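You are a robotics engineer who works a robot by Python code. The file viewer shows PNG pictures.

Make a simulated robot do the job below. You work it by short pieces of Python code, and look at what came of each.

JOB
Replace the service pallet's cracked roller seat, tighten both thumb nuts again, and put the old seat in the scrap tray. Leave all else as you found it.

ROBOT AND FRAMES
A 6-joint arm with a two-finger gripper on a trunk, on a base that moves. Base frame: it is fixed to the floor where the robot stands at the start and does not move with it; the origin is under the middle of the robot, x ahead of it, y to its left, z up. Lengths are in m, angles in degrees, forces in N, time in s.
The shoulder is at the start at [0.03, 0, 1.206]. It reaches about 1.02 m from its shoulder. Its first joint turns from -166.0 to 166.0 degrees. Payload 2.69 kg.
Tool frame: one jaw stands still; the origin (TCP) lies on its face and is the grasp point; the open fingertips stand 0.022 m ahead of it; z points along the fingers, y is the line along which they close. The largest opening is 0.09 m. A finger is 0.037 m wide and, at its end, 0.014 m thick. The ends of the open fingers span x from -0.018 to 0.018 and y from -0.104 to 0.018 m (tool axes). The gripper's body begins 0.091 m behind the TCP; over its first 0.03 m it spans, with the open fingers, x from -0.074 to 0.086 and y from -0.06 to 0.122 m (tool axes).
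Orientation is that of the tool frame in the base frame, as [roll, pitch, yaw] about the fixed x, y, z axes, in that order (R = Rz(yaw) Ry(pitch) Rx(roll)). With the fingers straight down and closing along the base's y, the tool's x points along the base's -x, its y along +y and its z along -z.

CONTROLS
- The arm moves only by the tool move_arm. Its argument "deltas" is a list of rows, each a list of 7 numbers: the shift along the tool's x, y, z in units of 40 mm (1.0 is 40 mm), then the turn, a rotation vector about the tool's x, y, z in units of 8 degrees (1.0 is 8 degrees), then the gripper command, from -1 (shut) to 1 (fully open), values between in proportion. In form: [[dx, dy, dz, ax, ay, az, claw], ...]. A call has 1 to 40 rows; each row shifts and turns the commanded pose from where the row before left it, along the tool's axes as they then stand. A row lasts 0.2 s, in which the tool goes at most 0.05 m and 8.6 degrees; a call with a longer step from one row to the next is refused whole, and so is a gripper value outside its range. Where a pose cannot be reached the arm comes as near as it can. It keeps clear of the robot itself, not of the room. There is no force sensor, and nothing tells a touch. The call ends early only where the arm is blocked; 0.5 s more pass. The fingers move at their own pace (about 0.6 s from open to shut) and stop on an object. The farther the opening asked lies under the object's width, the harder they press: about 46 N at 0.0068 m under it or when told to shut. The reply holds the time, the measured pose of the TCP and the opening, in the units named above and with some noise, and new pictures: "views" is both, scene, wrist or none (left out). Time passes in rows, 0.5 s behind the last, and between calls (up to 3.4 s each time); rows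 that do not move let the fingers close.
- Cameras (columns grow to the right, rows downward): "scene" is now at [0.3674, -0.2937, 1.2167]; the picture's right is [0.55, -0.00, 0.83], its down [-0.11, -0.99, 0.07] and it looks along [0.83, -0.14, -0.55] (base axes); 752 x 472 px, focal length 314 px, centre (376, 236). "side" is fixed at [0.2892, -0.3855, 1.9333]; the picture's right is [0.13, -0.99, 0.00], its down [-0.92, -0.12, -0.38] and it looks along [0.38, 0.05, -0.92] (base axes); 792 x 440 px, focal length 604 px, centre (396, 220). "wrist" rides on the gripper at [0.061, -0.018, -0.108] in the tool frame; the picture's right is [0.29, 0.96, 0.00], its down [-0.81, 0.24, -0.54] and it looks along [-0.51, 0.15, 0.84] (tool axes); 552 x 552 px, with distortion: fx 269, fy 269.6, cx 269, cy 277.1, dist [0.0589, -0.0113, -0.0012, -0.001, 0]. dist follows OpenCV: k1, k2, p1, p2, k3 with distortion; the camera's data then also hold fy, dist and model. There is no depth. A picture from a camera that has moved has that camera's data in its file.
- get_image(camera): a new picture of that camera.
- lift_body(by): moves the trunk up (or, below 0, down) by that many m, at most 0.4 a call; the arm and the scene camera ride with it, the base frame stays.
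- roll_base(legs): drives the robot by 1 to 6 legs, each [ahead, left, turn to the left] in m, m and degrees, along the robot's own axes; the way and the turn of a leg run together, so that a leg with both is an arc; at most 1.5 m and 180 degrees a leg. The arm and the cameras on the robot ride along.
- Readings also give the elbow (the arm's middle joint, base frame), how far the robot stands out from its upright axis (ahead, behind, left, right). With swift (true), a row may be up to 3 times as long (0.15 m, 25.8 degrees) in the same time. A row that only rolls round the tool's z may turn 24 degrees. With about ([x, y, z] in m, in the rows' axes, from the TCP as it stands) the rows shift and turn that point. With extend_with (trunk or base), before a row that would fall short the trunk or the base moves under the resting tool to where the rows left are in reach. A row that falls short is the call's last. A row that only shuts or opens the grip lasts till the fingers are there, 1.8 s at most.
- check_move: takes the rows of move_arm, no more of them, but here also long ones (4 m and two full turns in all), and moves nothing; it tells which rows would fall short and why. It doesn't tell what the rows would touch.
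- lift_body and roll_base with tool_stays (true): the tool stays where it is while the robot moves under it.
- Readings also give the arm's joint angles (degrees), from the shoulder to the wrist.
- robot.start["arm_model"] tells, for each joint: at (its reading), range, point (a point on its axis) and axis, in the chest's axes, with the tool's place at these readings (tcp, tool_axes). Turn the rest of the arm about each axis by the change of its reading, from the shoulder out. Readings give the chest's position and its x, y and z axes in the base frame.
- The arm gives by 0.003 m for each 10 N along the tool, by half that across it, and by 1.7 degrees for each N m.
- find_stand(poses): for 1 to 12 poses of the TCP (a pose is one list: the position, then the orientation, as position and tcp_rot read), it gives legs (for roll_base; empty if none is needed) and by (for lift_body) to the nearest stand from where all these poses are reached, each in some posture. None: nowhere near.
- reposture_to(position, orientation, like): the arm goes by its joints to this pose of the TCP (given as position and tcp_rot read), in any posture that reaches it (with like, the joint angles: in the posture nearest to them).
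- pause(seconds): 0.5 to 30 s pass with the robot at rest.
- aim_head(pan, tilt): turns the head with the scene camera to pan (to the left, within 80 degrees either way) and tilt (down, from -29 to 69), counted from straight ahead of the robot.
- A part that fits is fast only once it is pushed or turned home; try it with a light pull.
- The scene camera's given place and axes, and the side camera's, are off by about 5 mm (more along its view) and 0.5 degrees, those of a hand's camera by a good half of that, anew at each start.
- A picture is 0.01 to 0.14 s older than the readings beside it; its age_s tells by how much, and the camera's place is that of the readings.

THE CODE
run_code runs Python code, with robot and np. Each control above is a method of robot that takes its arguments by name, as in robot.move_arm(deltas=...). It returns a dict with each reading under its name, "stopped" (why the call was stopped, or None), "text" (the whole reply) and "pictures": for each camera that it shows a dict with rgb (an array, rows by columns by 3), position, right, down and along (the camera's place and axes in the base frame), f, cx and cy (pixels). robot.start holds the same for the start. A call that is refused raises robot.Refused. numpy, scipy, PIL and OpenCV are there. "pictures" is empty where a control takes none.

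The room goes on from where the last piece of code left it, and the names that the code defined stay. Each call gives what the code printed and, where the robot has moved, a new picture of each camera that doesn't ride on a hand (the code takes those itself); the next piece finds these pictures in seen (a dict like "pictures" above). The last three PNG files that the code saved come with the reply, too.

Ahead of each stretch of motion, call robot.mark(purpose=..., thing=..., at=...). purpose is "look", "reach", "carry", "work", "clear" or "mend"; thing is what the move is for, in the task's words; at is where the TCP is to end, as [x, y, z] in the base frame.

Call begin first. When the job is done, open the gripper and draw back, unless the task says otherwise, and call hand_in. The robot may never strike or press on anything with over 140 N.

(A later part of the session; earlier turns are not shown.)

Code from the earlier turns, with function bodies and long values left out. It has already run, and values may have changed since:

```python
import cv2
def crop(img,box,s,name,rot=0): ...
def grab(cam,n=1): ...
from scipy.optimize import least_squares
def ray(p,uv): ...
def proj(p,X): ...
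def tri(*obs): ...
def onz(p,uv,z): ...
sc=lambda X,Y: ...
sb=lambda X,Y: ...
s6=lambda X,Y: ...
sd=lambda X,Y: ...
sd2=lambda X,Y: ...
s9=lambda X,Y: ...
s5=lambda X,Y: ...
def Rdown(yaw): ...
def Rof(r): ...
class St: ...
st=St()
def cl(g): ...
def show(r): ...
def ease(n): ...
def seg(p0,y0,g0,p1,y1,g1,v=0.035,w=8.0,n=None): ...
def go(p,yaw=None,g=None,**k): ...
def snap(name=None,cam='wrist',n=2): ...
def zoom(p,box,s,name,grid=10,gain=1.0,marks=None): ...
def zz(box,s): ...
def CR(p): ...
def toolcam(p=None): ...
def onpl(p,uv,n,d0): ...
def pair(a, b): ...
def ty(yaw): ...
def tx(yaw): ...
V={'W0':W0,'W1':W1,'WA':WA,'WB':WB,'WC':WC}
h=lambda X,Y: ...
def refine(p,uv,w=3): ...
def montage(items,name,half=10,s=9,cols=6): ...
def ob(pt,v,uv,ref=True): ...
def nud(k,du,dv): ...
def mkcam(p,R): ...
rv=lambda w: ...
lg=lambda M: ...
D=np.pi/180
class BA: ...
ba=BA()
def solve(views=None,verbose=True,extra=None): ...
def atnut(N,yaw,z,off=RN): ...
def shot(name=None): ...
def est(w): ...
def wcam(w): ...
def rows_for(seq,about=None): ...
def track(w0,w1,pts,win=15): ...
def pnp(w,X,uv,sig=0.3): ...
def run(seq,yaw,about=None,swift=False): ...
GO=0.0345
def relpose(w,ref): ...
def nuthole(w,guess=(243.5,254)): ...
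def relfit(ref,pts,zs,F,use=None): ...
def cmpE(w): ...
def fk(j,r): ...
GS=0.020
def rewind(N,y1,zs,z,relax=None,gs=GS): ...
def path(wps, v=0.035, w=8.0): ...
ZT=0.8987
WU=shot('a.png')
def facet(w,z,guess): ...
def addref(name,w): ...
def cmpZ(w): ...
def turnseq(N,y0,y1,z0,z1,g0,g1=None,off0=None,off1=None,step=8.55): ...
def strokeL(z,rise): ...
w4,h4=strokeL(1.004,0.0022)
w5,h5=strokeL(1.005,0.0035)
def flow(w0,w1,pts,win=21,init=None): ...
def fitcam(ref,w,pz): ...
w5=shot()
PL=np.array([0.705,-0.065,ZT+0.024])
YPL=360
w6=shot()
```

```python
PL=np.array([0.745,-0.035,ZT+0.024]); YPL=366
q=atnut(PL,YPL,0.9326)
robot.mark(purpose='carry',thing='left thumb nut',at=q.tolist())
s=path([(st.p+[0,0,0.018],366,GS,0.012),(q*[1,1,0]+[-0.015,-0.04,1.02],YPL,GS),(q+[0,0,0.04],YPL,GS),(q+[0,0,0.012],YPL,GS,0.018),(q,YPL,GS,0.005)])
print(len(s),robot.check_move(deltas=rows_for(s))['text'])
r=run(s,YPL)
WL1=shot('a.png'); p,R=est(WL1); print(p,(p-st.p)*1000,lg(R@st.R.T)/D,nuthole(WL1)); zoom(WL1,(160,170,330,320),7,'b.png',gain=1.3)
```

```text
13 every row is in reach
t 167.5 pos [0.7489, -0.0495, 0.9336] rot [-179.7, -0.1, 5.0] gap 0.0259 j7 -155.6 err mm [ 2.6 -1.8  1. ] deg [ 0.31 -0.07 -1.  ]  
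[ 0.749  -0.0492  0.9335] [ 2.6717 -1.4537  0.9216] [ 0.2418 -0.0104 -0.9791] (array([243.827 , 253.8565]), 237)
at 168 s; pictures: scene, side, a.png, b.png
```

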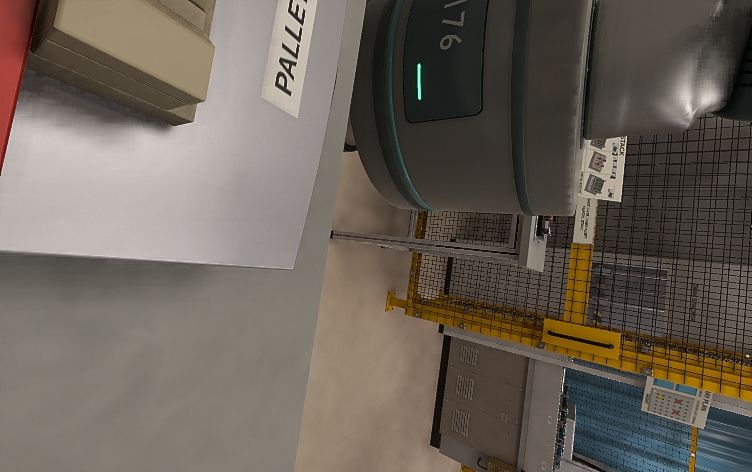

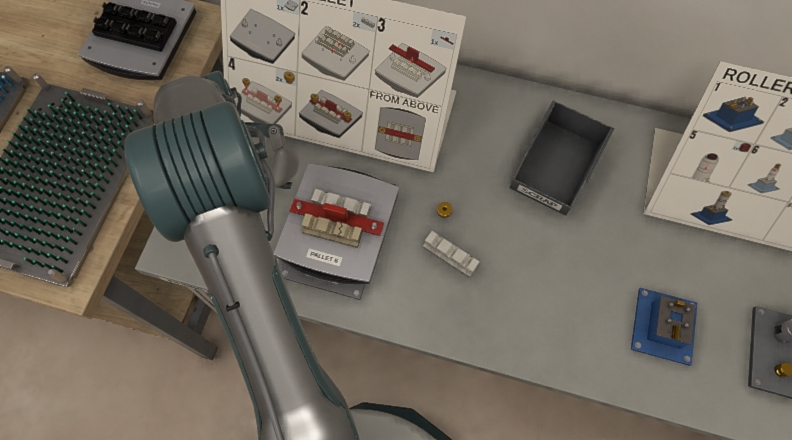

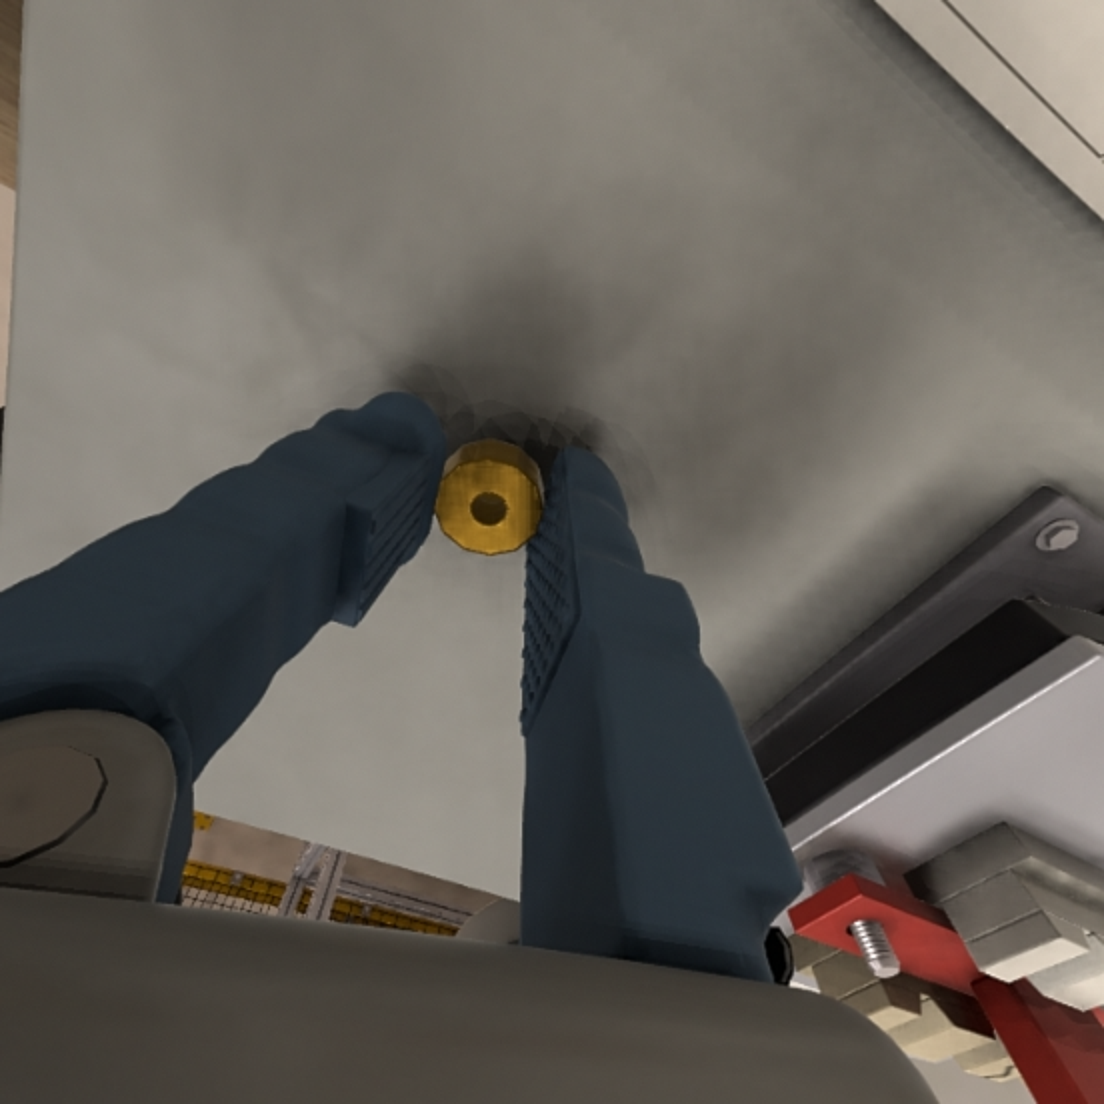

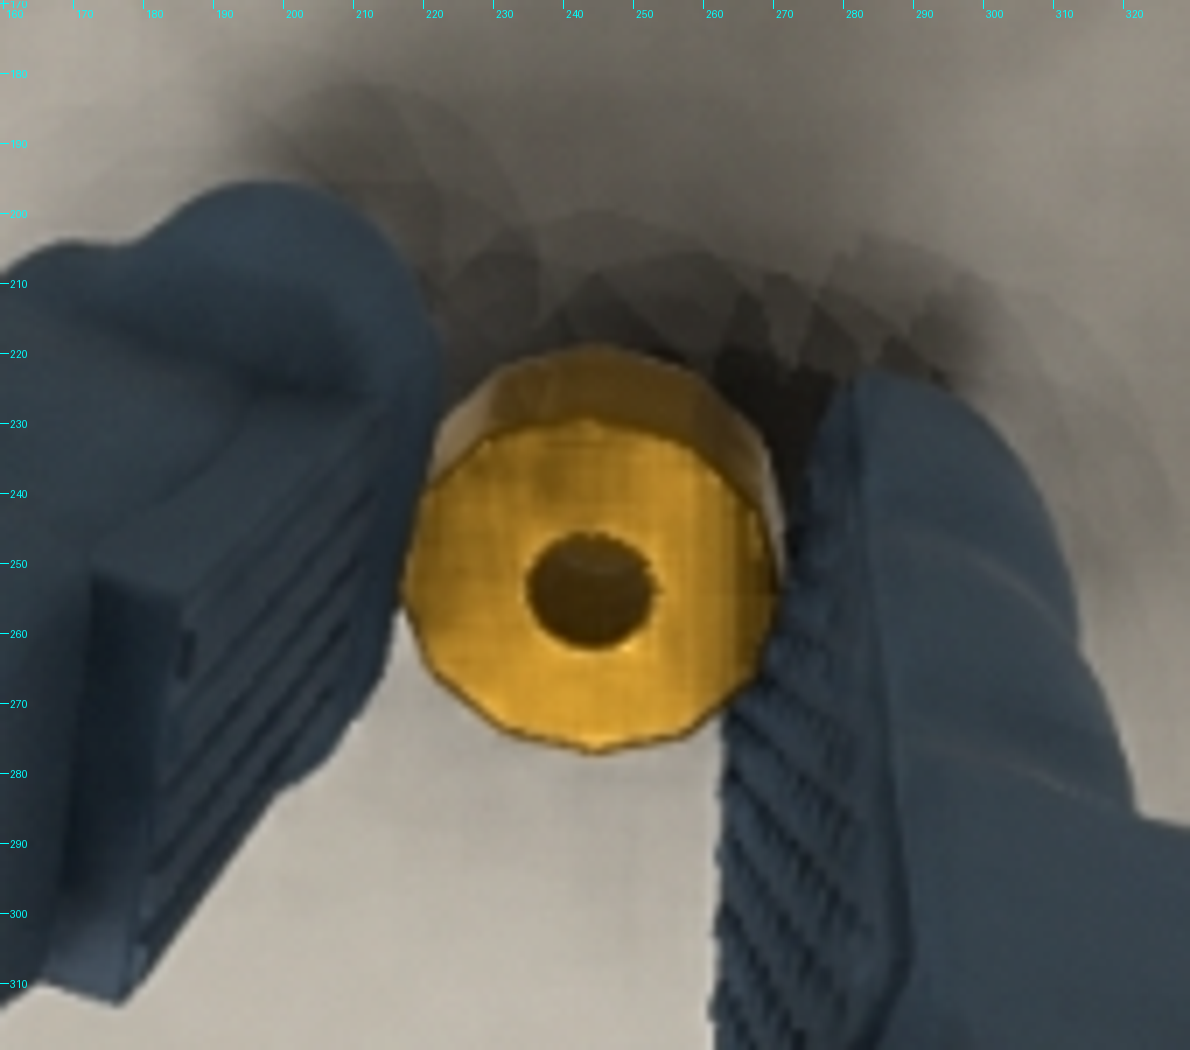

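```python
def anchor(w,pos=True):
    p,R=est(w); dy=np.degrees(np.arctan2(R[1,0],R[0,0]))-st.yaw; dy=(dy+180)%360-180
    st.yaw+=dy; st.R=Rdown(st.yaw)
    if pos: st.p=p.copy()
print('fin',tri((wcam(WU),h(158,398)),(ba.cam['WE'],h(59,436)),(ba.cam['WD'],h(73,203)),(ba.cam['WC'],h(165,193))))
print('fin',tri((ba.cam['WD'],h(287,387)),(ba.cam['WC'],h(329,341)),(ba.cam['WB'],h(538,160))))
zc_=st.p[2]; anchor(WL1); st.p[2]=zc_; YPL=st.yaw
pV,RV=est(WL1); PLact=pV+RV@np.array([0,-0.013,0.0107]); print(PLact,YPL)
robot.mark(purpose='clear',thing='left thumb nut',at=(st.p+[0,0,0.04]).tolist())
p0=st.p.copy(); Rr=st.R
s=[(p0,Rr,GO),(p0+0.003*ty(YPL),Rr,GO),(p0+0.0035*ty(YPL)+[0,0,0.012],Rr,GO),(p0+0.0035*ty(YPL)+[0,0,0.035],Rr,GO)]
r=run(s,YPL); WL2=shot('a.png')
YB=81.5; BC=np.array([0.6758,-0.2392,0.0])
q=BC+0.009*ty(YB)+[0,0,1.045]
robot.mark(purpose='reach',thing='clamp bar',at=q.tolist())
s=path([(st.p*[1,1,0]+[-0.01,-0.015,1.045],YPL-60,GO),(q+[0.003,0.02,0.012],YB+25,0.026),(q,YB,0.024)],v=0.03,w=16)
print(len(s),robot.check_move(deltas=rows_for(s))['text'])
r=run(s,YB,swift=True)
B1=shot('b.png'); p,R=est(B1); print(p,(p-st.p)*1000,lg(R@st.R.T)/D)
```

```text
fin (array([ 0.674 , -0.2198,  1.0025]), array([0.0009, 0.0004, 0.0004, 0.0002]))
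fin (array([ 0.668 , -0.2577,  1.0009]), array([0.0005, 0.0006, 0.0004]))
[ 0.7479 -0.0362  0.9229] 365.0208474482255
t 169.7 pos [0.7496, -0.0525, 0.9691] rot [-179.7, 0.0, 5.0] gap 0.0339 j7 -155.8 err mm [0.3 0.2 1.5] deg [ 0.3   0.03 -0.02]  
20 every row is in reach
t 174.9 pos [0.6845, -0.2415, 1.0441] rot [180.0, -0.1, 81.5] gap 0.0243 j7 111.7 err mm [-0.2 -1.  -0.9] deg [ 0.1  -0.01  0.  ]  
[ 0.6841 -0.2412  1.045 ] [-0.5783 -0.6713  0.0178] [0.0535 0.0185 0.0219]
at 175 s; pictures: scene, side, a.png, b.png
```

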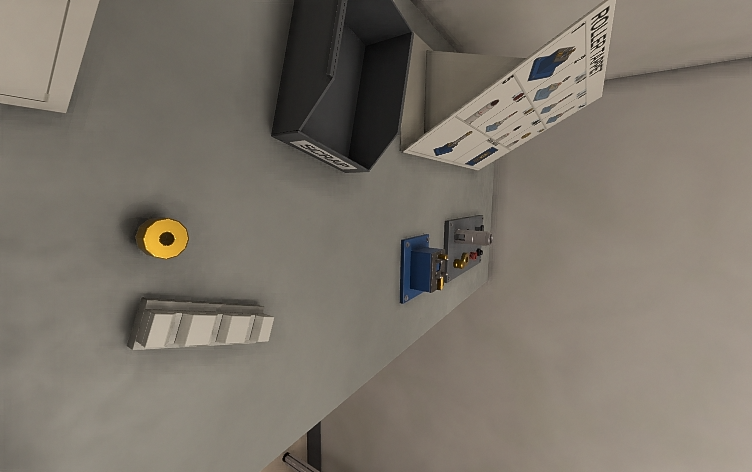

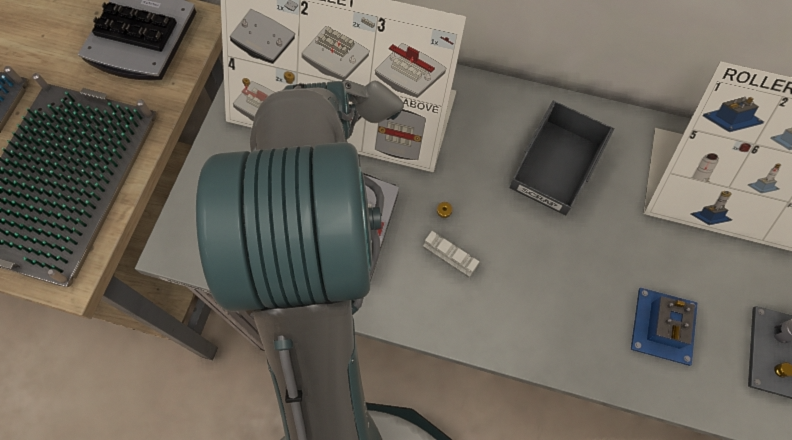

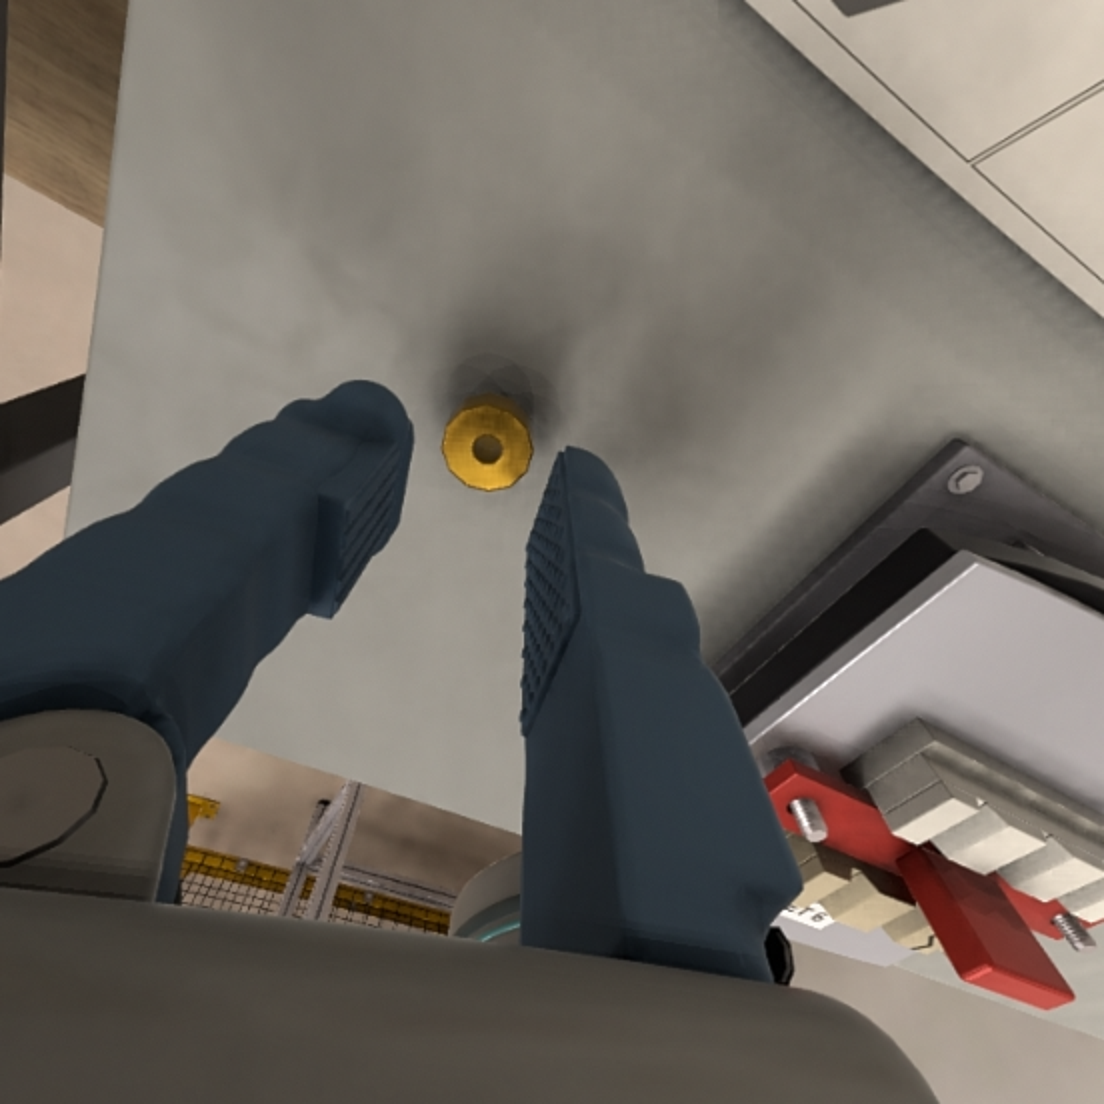

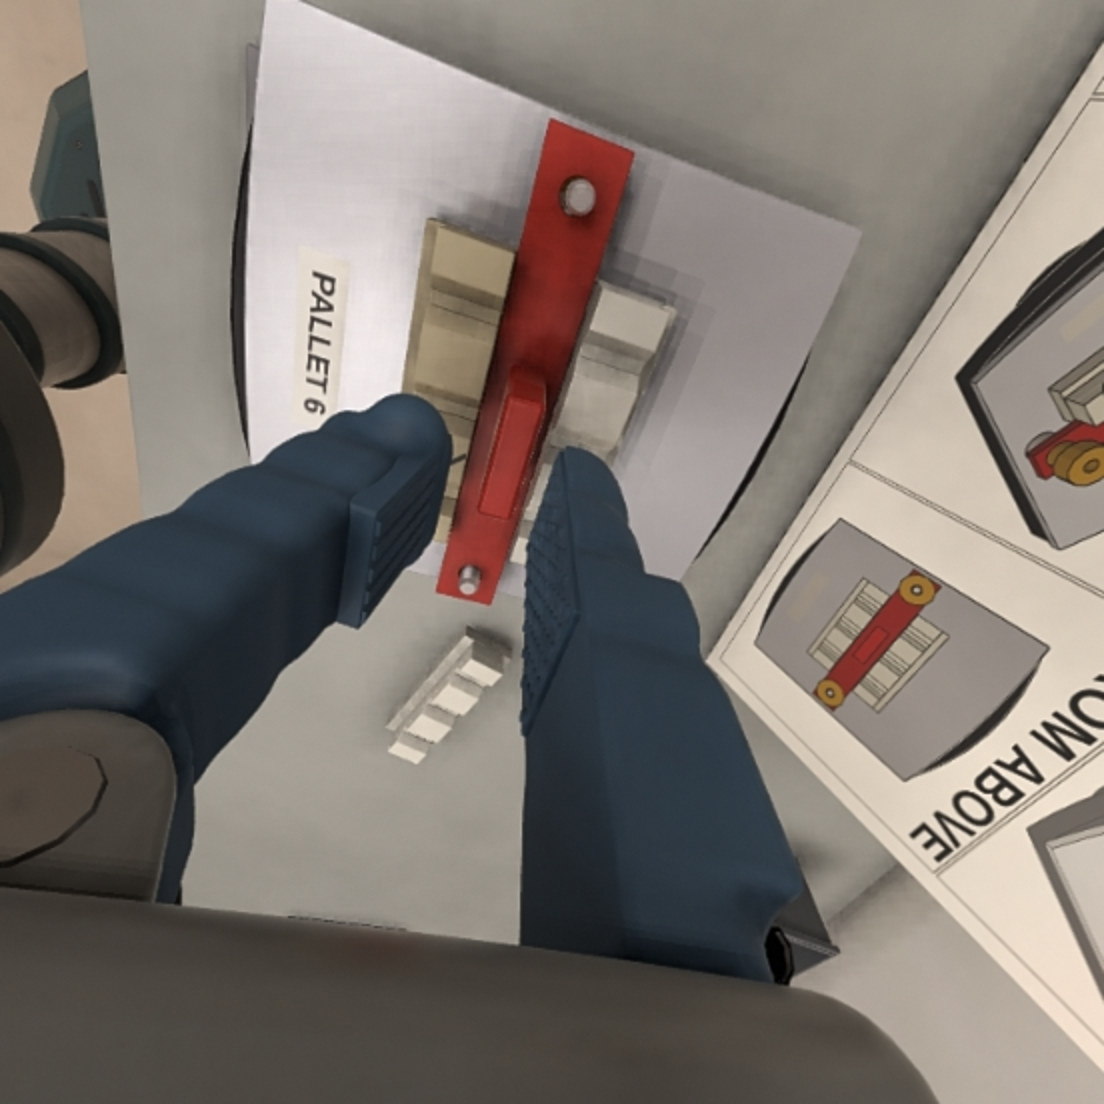

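```python
zoom(B1,(255,50,345,160),10,'a.png',gain=1.2); zoom(B1,(200,170,300,310),8,'b.png',gain=1.3); zoom(WL2,(375,355,552,510),7,'c.png',gain=1.2)
c=wcam(B1)
cs=[onz(c,refine(B1,h(*uv)),0.9667) for uv in [(551,119),(634,153),(437,593),(490,604)]]
print(np.array(cs)); m=np.mean(cs,0); d=(cs[0]+cs[1]-cs[2]-cs[3])/2; print(m,np.linalg.norm(d),np.degrees(np.arctan2(d[1],d[0])),np.linalg.norm(cs[0]-cs[1]),np.linalg.norm(cs[2]-cs[3]))
```

```text
[[ 0.6756 -0.1571  0.9667]
 [ 0.6993 -0.1609  0.9667]
 [ 0.6508 -0.3185  0.9667]
 [ 0.6745 -0.3225  0.9667]]
[ 0.6751 -0.2398  0.9667] 0.16338614381445418 81.26716480976452 0.023964159389166226 0.024089576512961546
at 175 s; pictures: a.png, b.png, c.png
```

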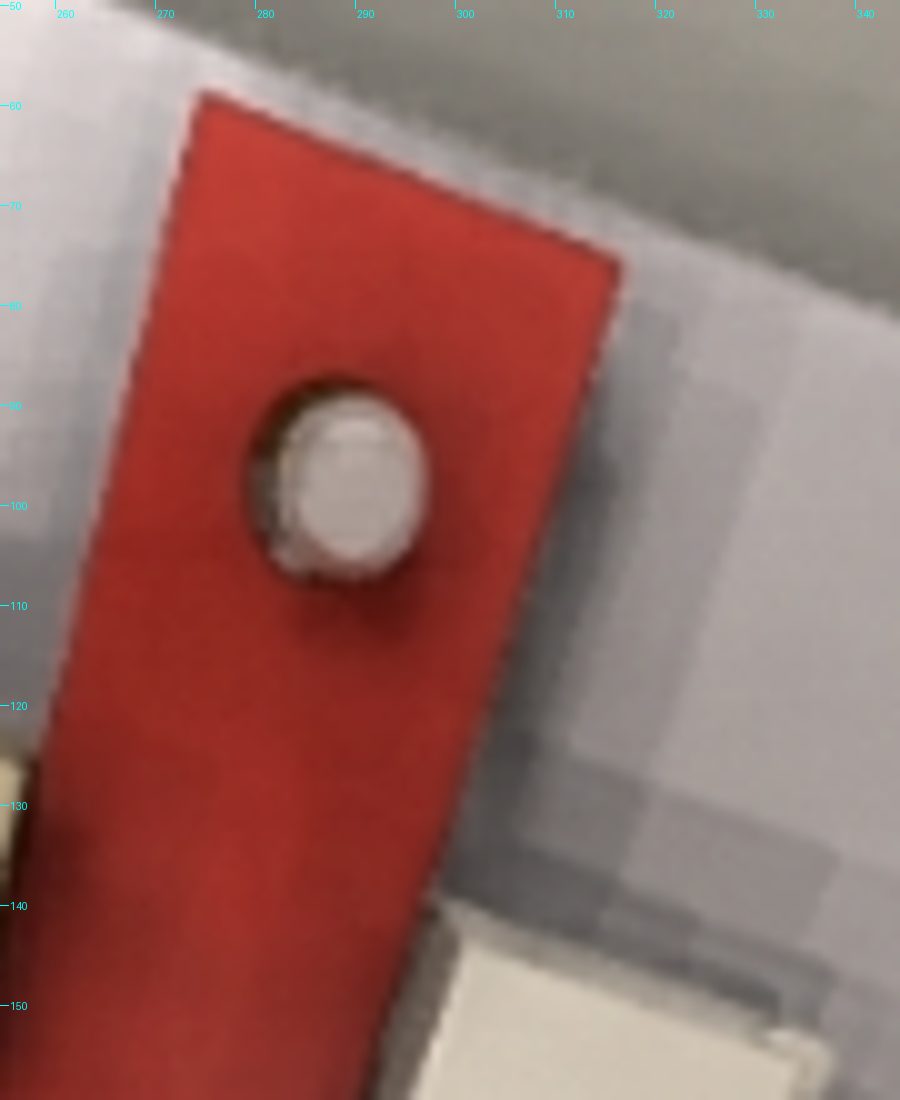

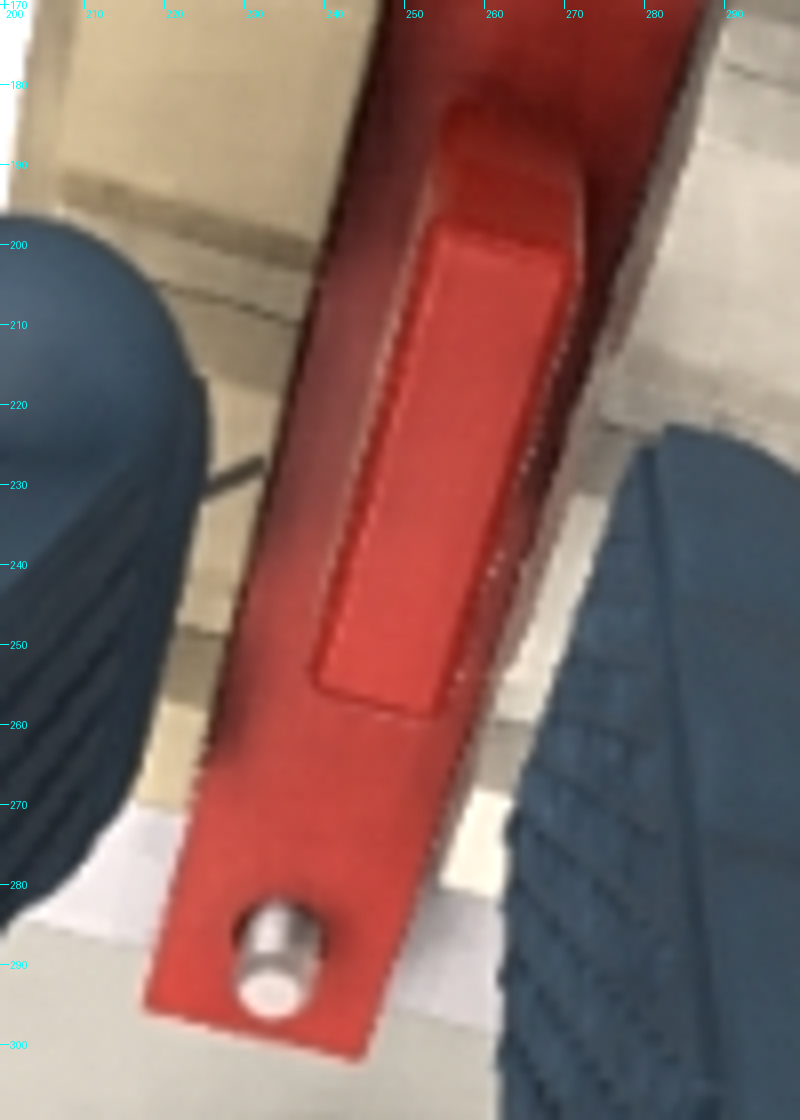

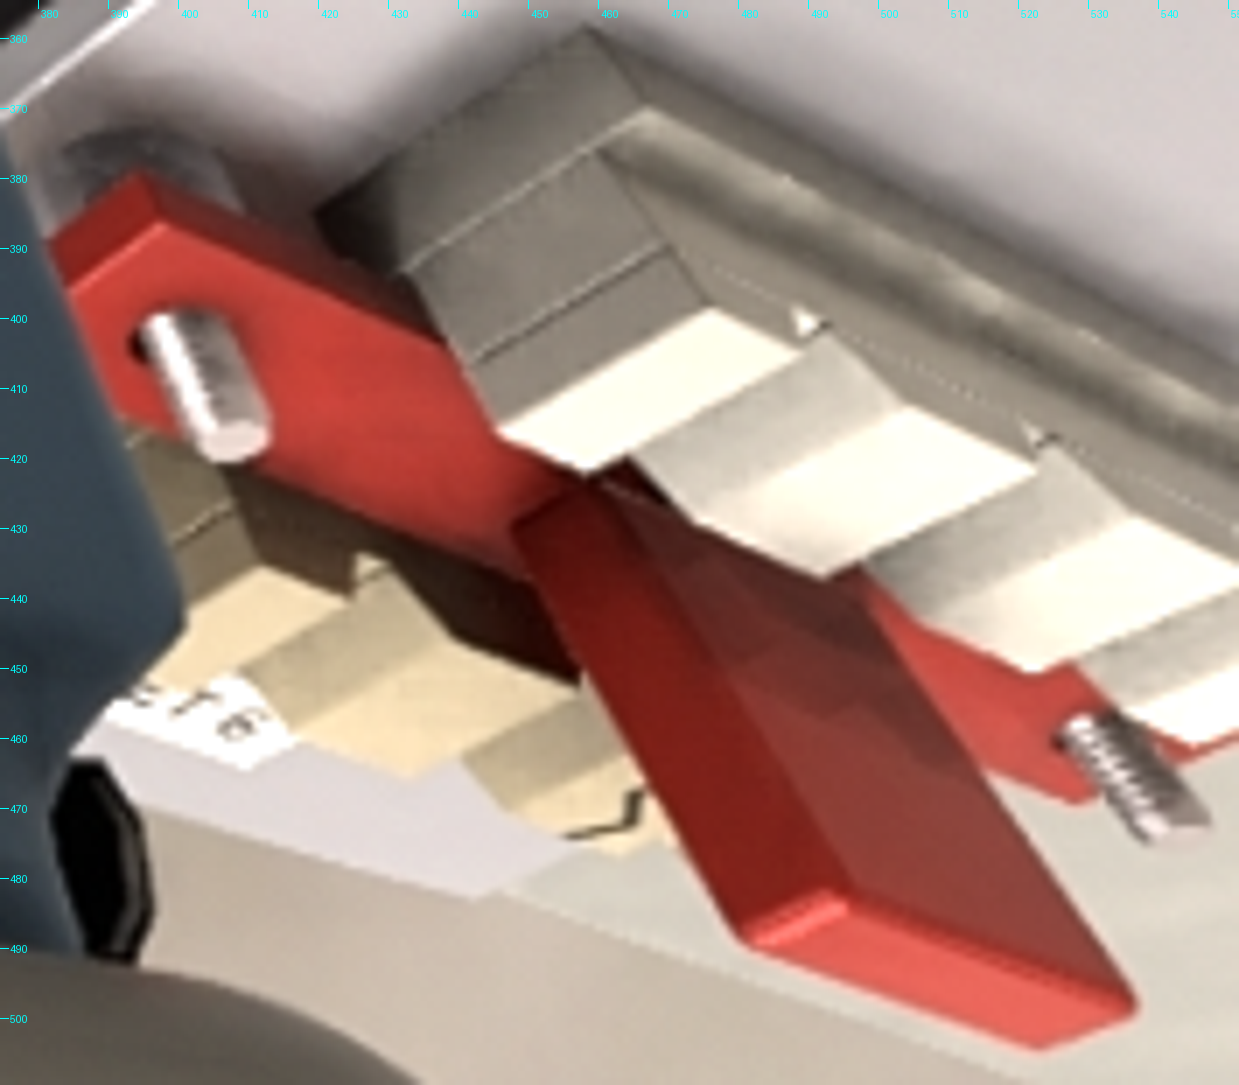

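```python
z1=zz((255,50,345,160),10); z2=zz((200,170,300,310),8); z3=zz((375,355,552,510),7)
print('studL',tri((wcam(B1),z1(360,482)),(wcam(WL2),z3(232,440)))); print('studR',tri((wcam(B1),z2(272,994)),(wcam(WL2),z3(1180,833)),(wcam(WU),zz((160,150,330,300),7)(640,500))))
print('fin',tri((wcam(B1),z2(318,683)),(wcam(WL2),z3(1043,1047))),tri((wcam(B1),z2(434,225)),(wcam(WL2),z3(748,945))))
print('hole',[onz(c,z1(*a),0.9667) for a in [(243,480),(430,485),(340,373),(335,585)]])
anchor(B1)
BC=np.array([0.6751,-0.2398,0]); YB=81.27; ZB=1.0015
def atbar(C,yaw,z,off=0.005): return np.array([C[0],C[1],z])+off*ty(yaw)
robot.mark(purpose='reach',thing='clamp bar',at=atbar(BC,YB,ZB).tolist())
Rr=Rdown(YB)
s=[(atbar(BC,YB,z_,o),Rr,g) for z_,o,g in [(1.037,0.009,0.022),(1.023,0.009,0.021),(1.011,0.0085,0.020),(1.004,0.0075,0.018),(ZB,0.006,0.015),(ZB,0.005,0.015),(ZB,0.005,0.015)]]
r=run(s,YB)
B2=shot('a.png'); p,R=est(B2); print(p,(p-st.p)*1000,lg(R@st.R.T)/D); zoom(B2,(190,180,330,340),7,'b.png',gain=1.4)
```

```text
studL (array([ 0.686 , -0.1725,  0.9769]), array([0.0002, 0.0002]))
studR (array([ 0.6649, -0.3069,  0.9766]), array([0.0002, 0.0004, 0.0003]))
fin (array([ 0.6679, -0.2576,  1.0024]), array([0.0004, 0.0004])) (array([ 0.6728, -0.2205,  1.0023]), array([0.0001, 0.0001]))
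hole [array([ 0.6802, -0.1733,  0.9667]), array([ 0.6908, -0.172 ,  0.9667]), array([ 0.6848, -0.1678,  0.9667]), array([ 0.6863, -0.1773,  0.9667])]
t 176.4 pos [0.6806, -0.24, 1.0004] rot [-179.9, 0.1, 81.3] gap 0.0147 j7 112.2 err mm [ 0.6  0.6 -1.1] deg [-0.08  0.11  0.03]  
[ 0.6812 -0.2404  1.0009] [ 1.1553  0.1558 -0.5529] [-0.1137  0.2061 -0.0194]
at 176 s; pictures: scene, side, a.png, b.png
```

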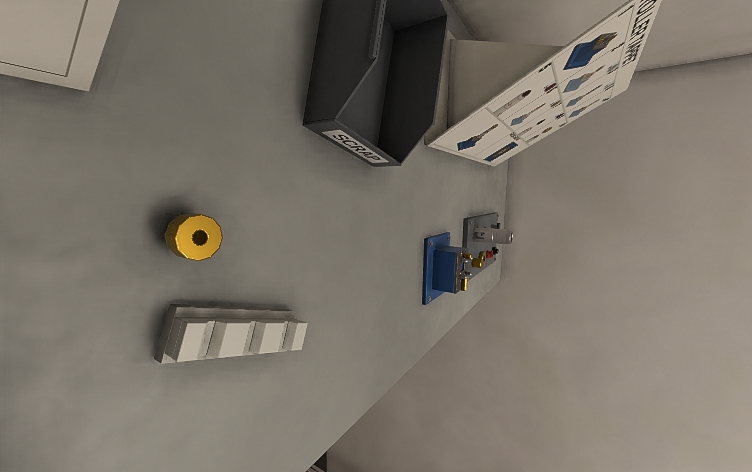

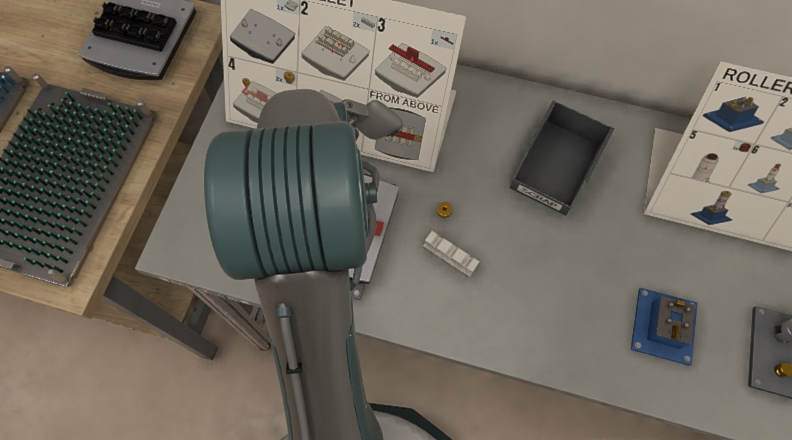

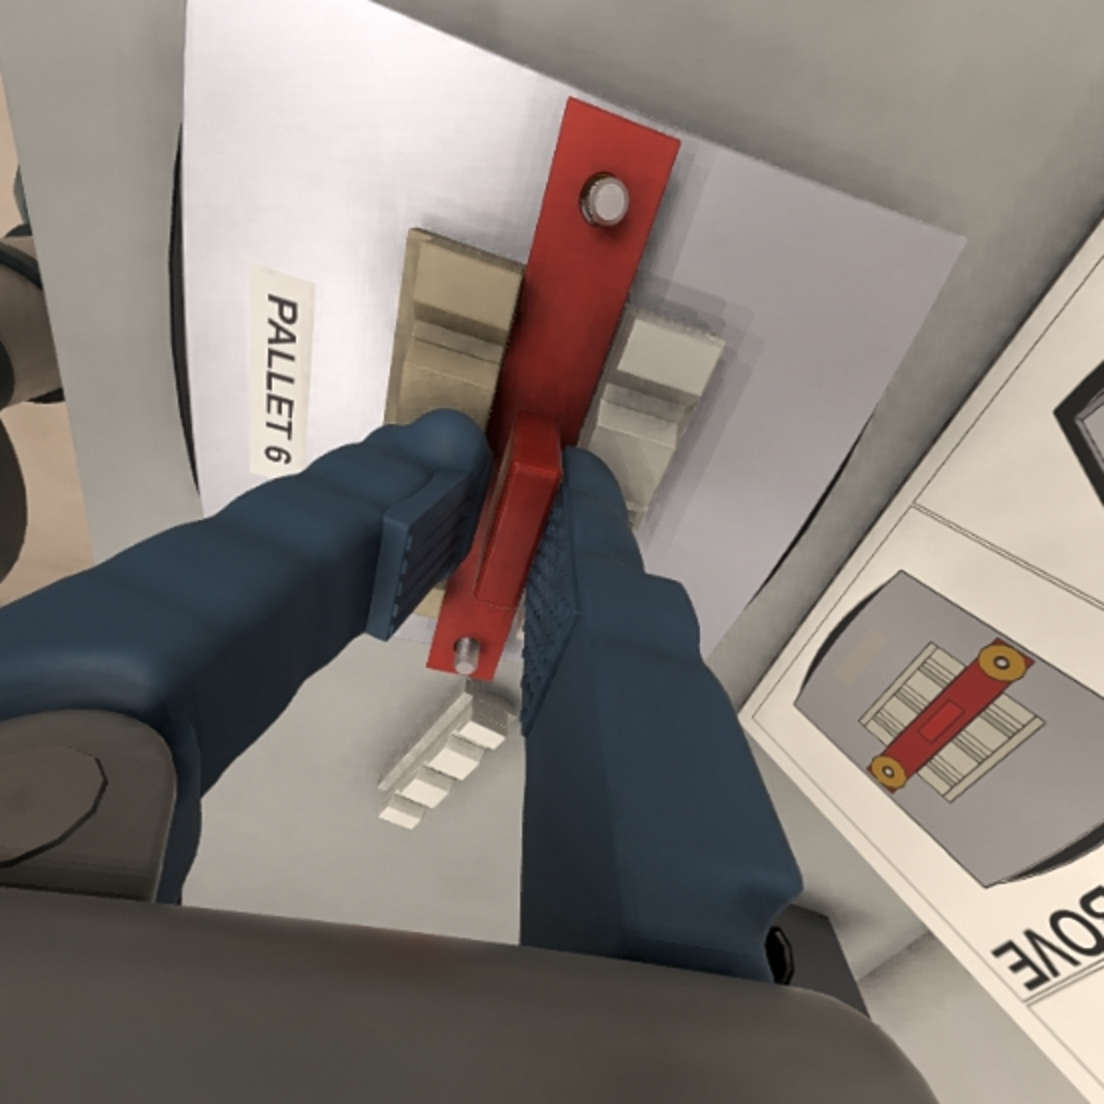

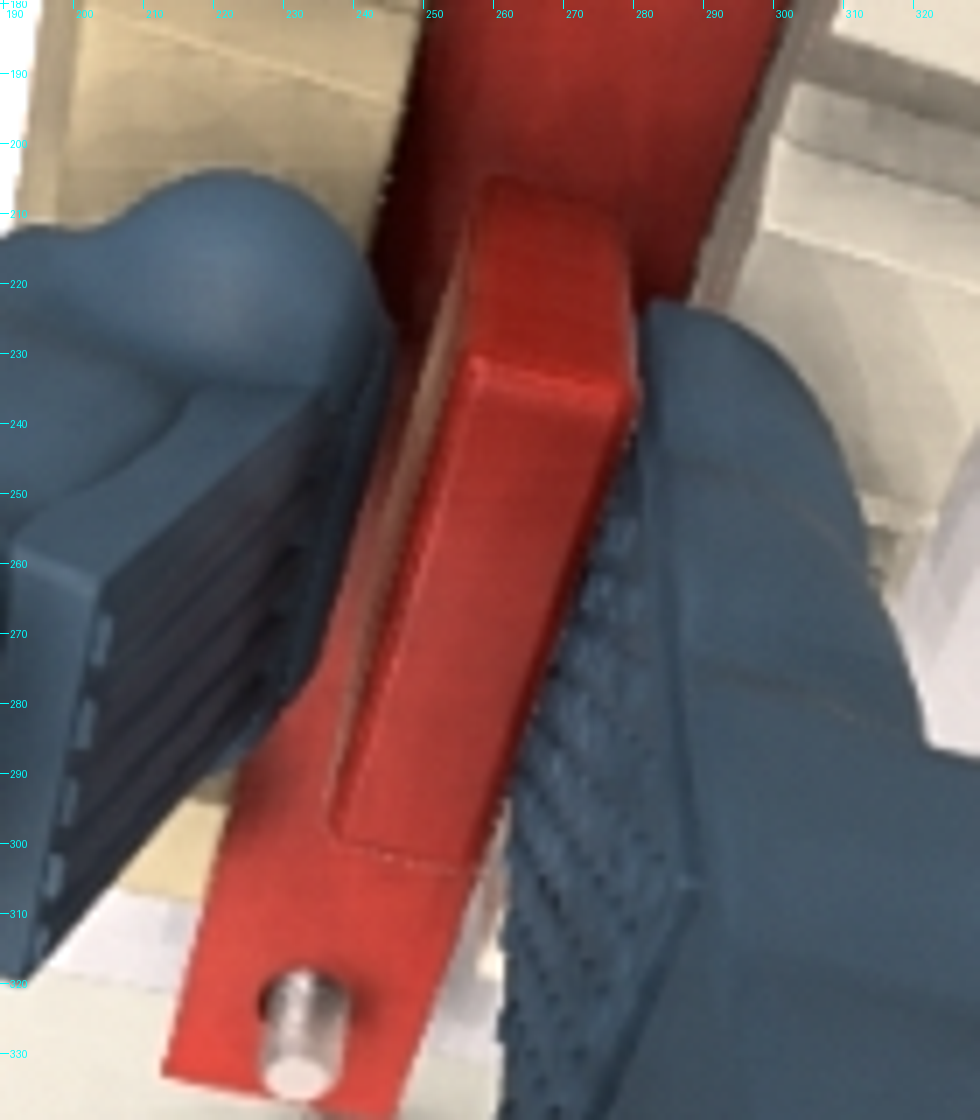

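```python
r=run([(st.p,st.R,0.0)],YB)
B3=shot(); p3,R3=est(B3); print(p3,(p3-st.p)*1000,lg(R3@st.R.T)/D); zoom(B3,(190,30,370,350),3.5,'a.png',gain=1.3)
assert 0.006<r['finger_gap']<0.012
PB=np.array([0.622,-0.022,0])
robot.mark(purpose='carry',thing='clamp bar',at=atbar(PB,YB,0.939).tolist())
r=go(st.p+[0,0,0.028],v=0.007)
B4=shot('b.png'); p,R=est(B4); print(p,(p-st.p)*1000,lg(R@st.R.T)/D); zoom(B4,(190,30,370,350),3.5,'c.png',gain=1.3)
```

```text
t 177.2 pos [0.6807, -0.2403, 1.0002] rot [-179.9, 0.1, 81.3] gap 0.0108 j7 112.3 err mm [ 0.7  0.3 -1.3] deg [-0.08  0.11  0.03]  
[ 0.6812 -0.2407  1.0007] [ 1.1646 -0.1359 -0.7534] [-0.1329  0.2125 -0.0148]
t 178.7 pos [0.6795, -0.2392, 1.0288] rot [-179.8, 0.1, 81.3] gap 0.0108 j7 112.4 err mm [-0.5  1.4 -0.7] deg [-0.07  0.21  0.03]  
[ 0.6804 -0.2394  1.0282] [ 0.3829  1.1552 -1.2767] [-0.1346  0.2779 -0.0034]
at 179 s; pictures: scene, side, a.png, b.png, c.png
```

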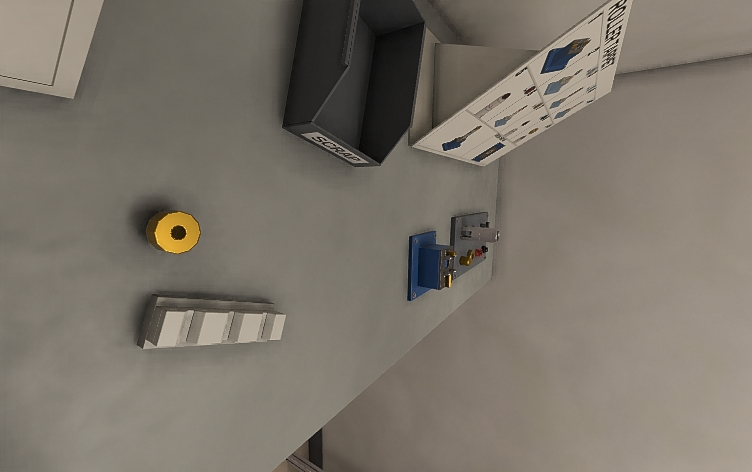

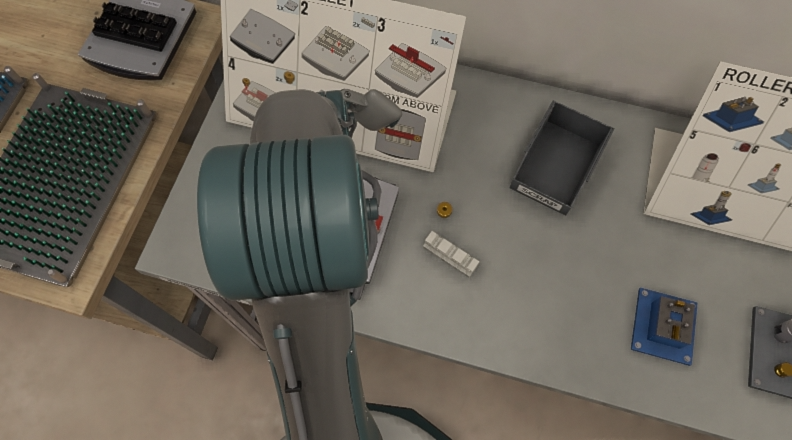

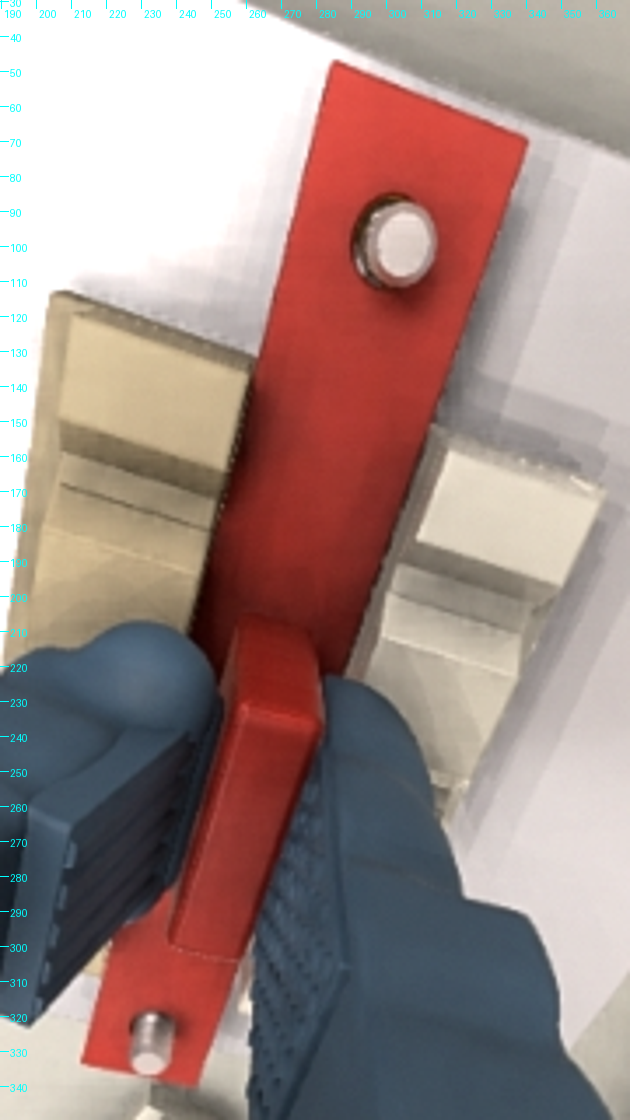

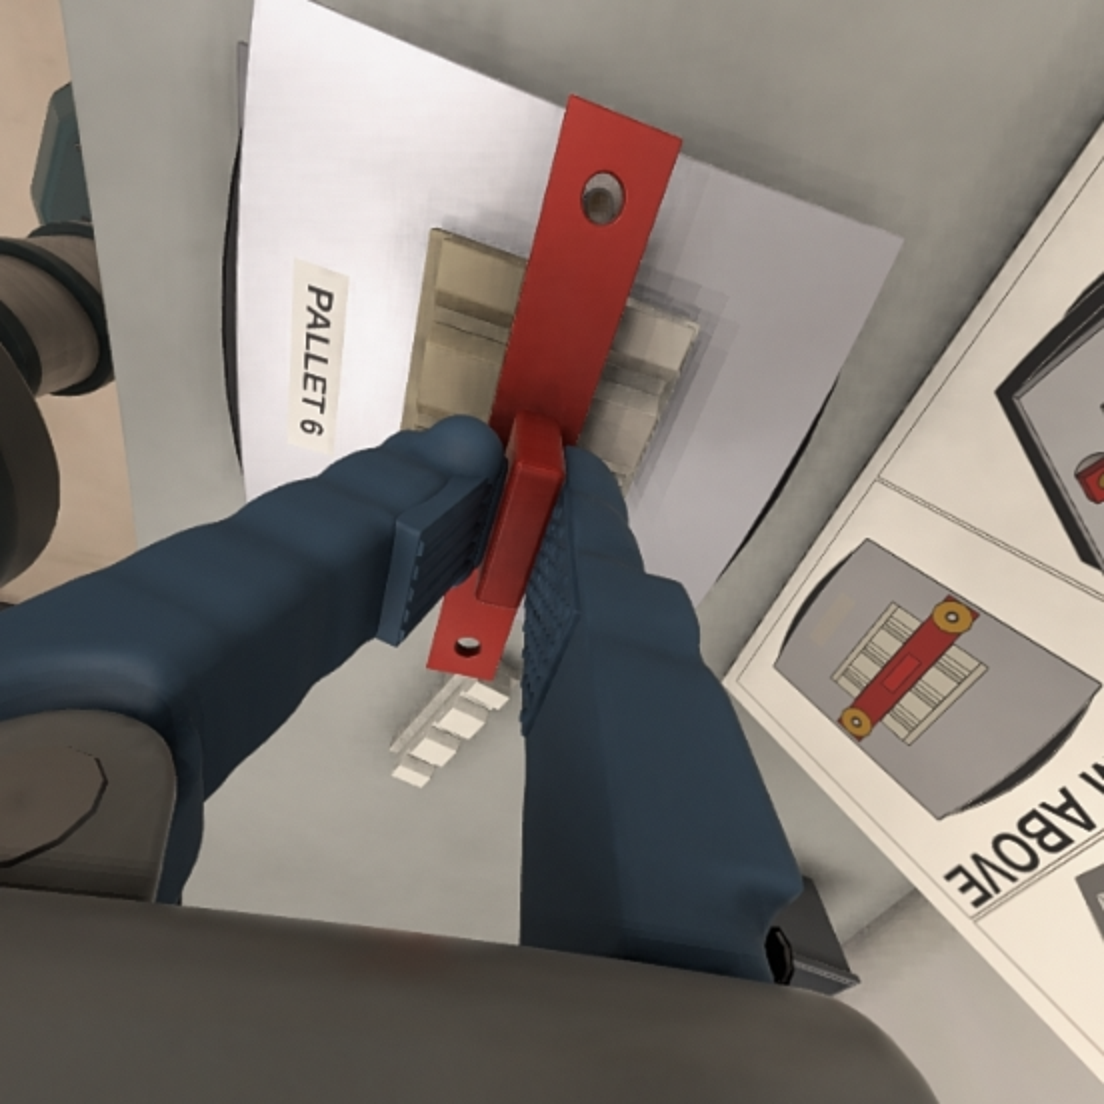

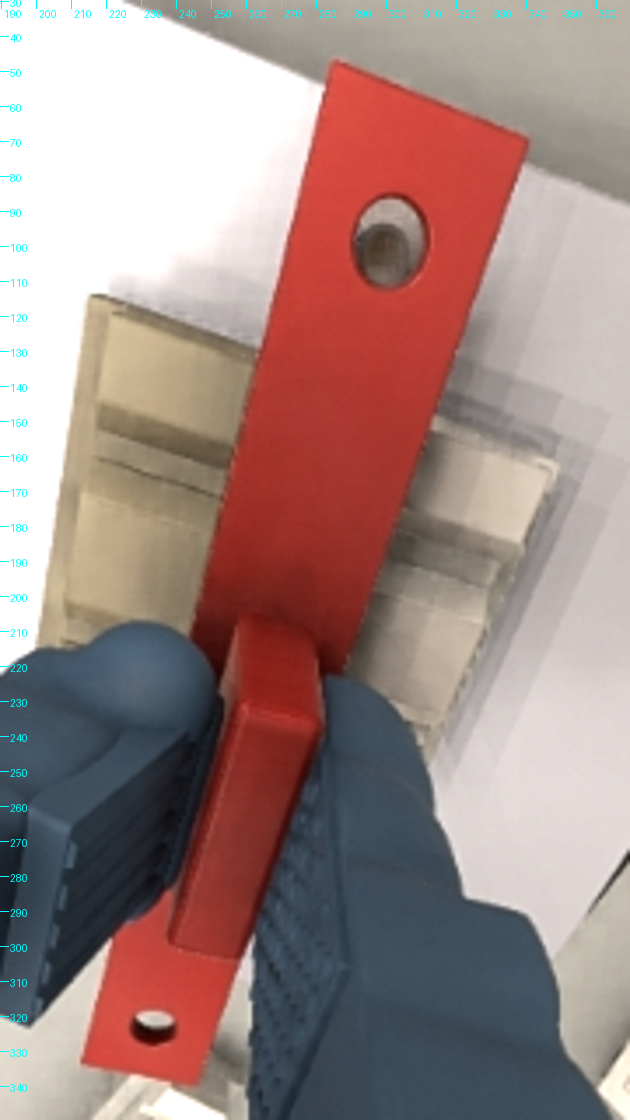

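```python
anchor(B4); q=atbar(PB,YB,0.9378)
s=path([(st.p+[0,0.03,0.008],YB,0),(q*[1,1,0]+[0.003,-0.02,1.03],YB,0),(q+[0,0,0.05],YB,0),(q+[0,0,0.012],YB,0,0.02),(q,YB,0,0.005)])
print(len(s),robot.check_move(deltas=rows_for(s))['text'])
r=run(s,YB)
B5=shot('a.png'); p5,R5=est(B5); print(p5,(p5-st.p)*1000,lg(R5@st.R.T)/D); print(flow(B4,B5,[(285,48),(340,69),(214,333),(247,339),(233,322)],11))
```

```text
14 every row is in reach
t 181.7 pos [0.627, -0.0223, 0.9387] rot [-179.9, 0.0, 81.3] gap 0.0108 j7 137.3 err mm [0.1 0.5 0.9] deg [0.02 0.1  0.03]  
[ 0.6267 -0.0227  0.9385] [-0.2602  0.0517  0.6837] [-0.0053  0.1585 -0.0754]
[[-0.2826 -0.4809  0.8812]
 [ 0.1524 -0.6555  0.9062]
 [-0.0697 -0.1322  0.9458]
 [-5.9599 -4.394   0.8246]
 [ 1.2887 -2.1944  0.7127]]
at 182 s; pictures: scene, side, a.png
```

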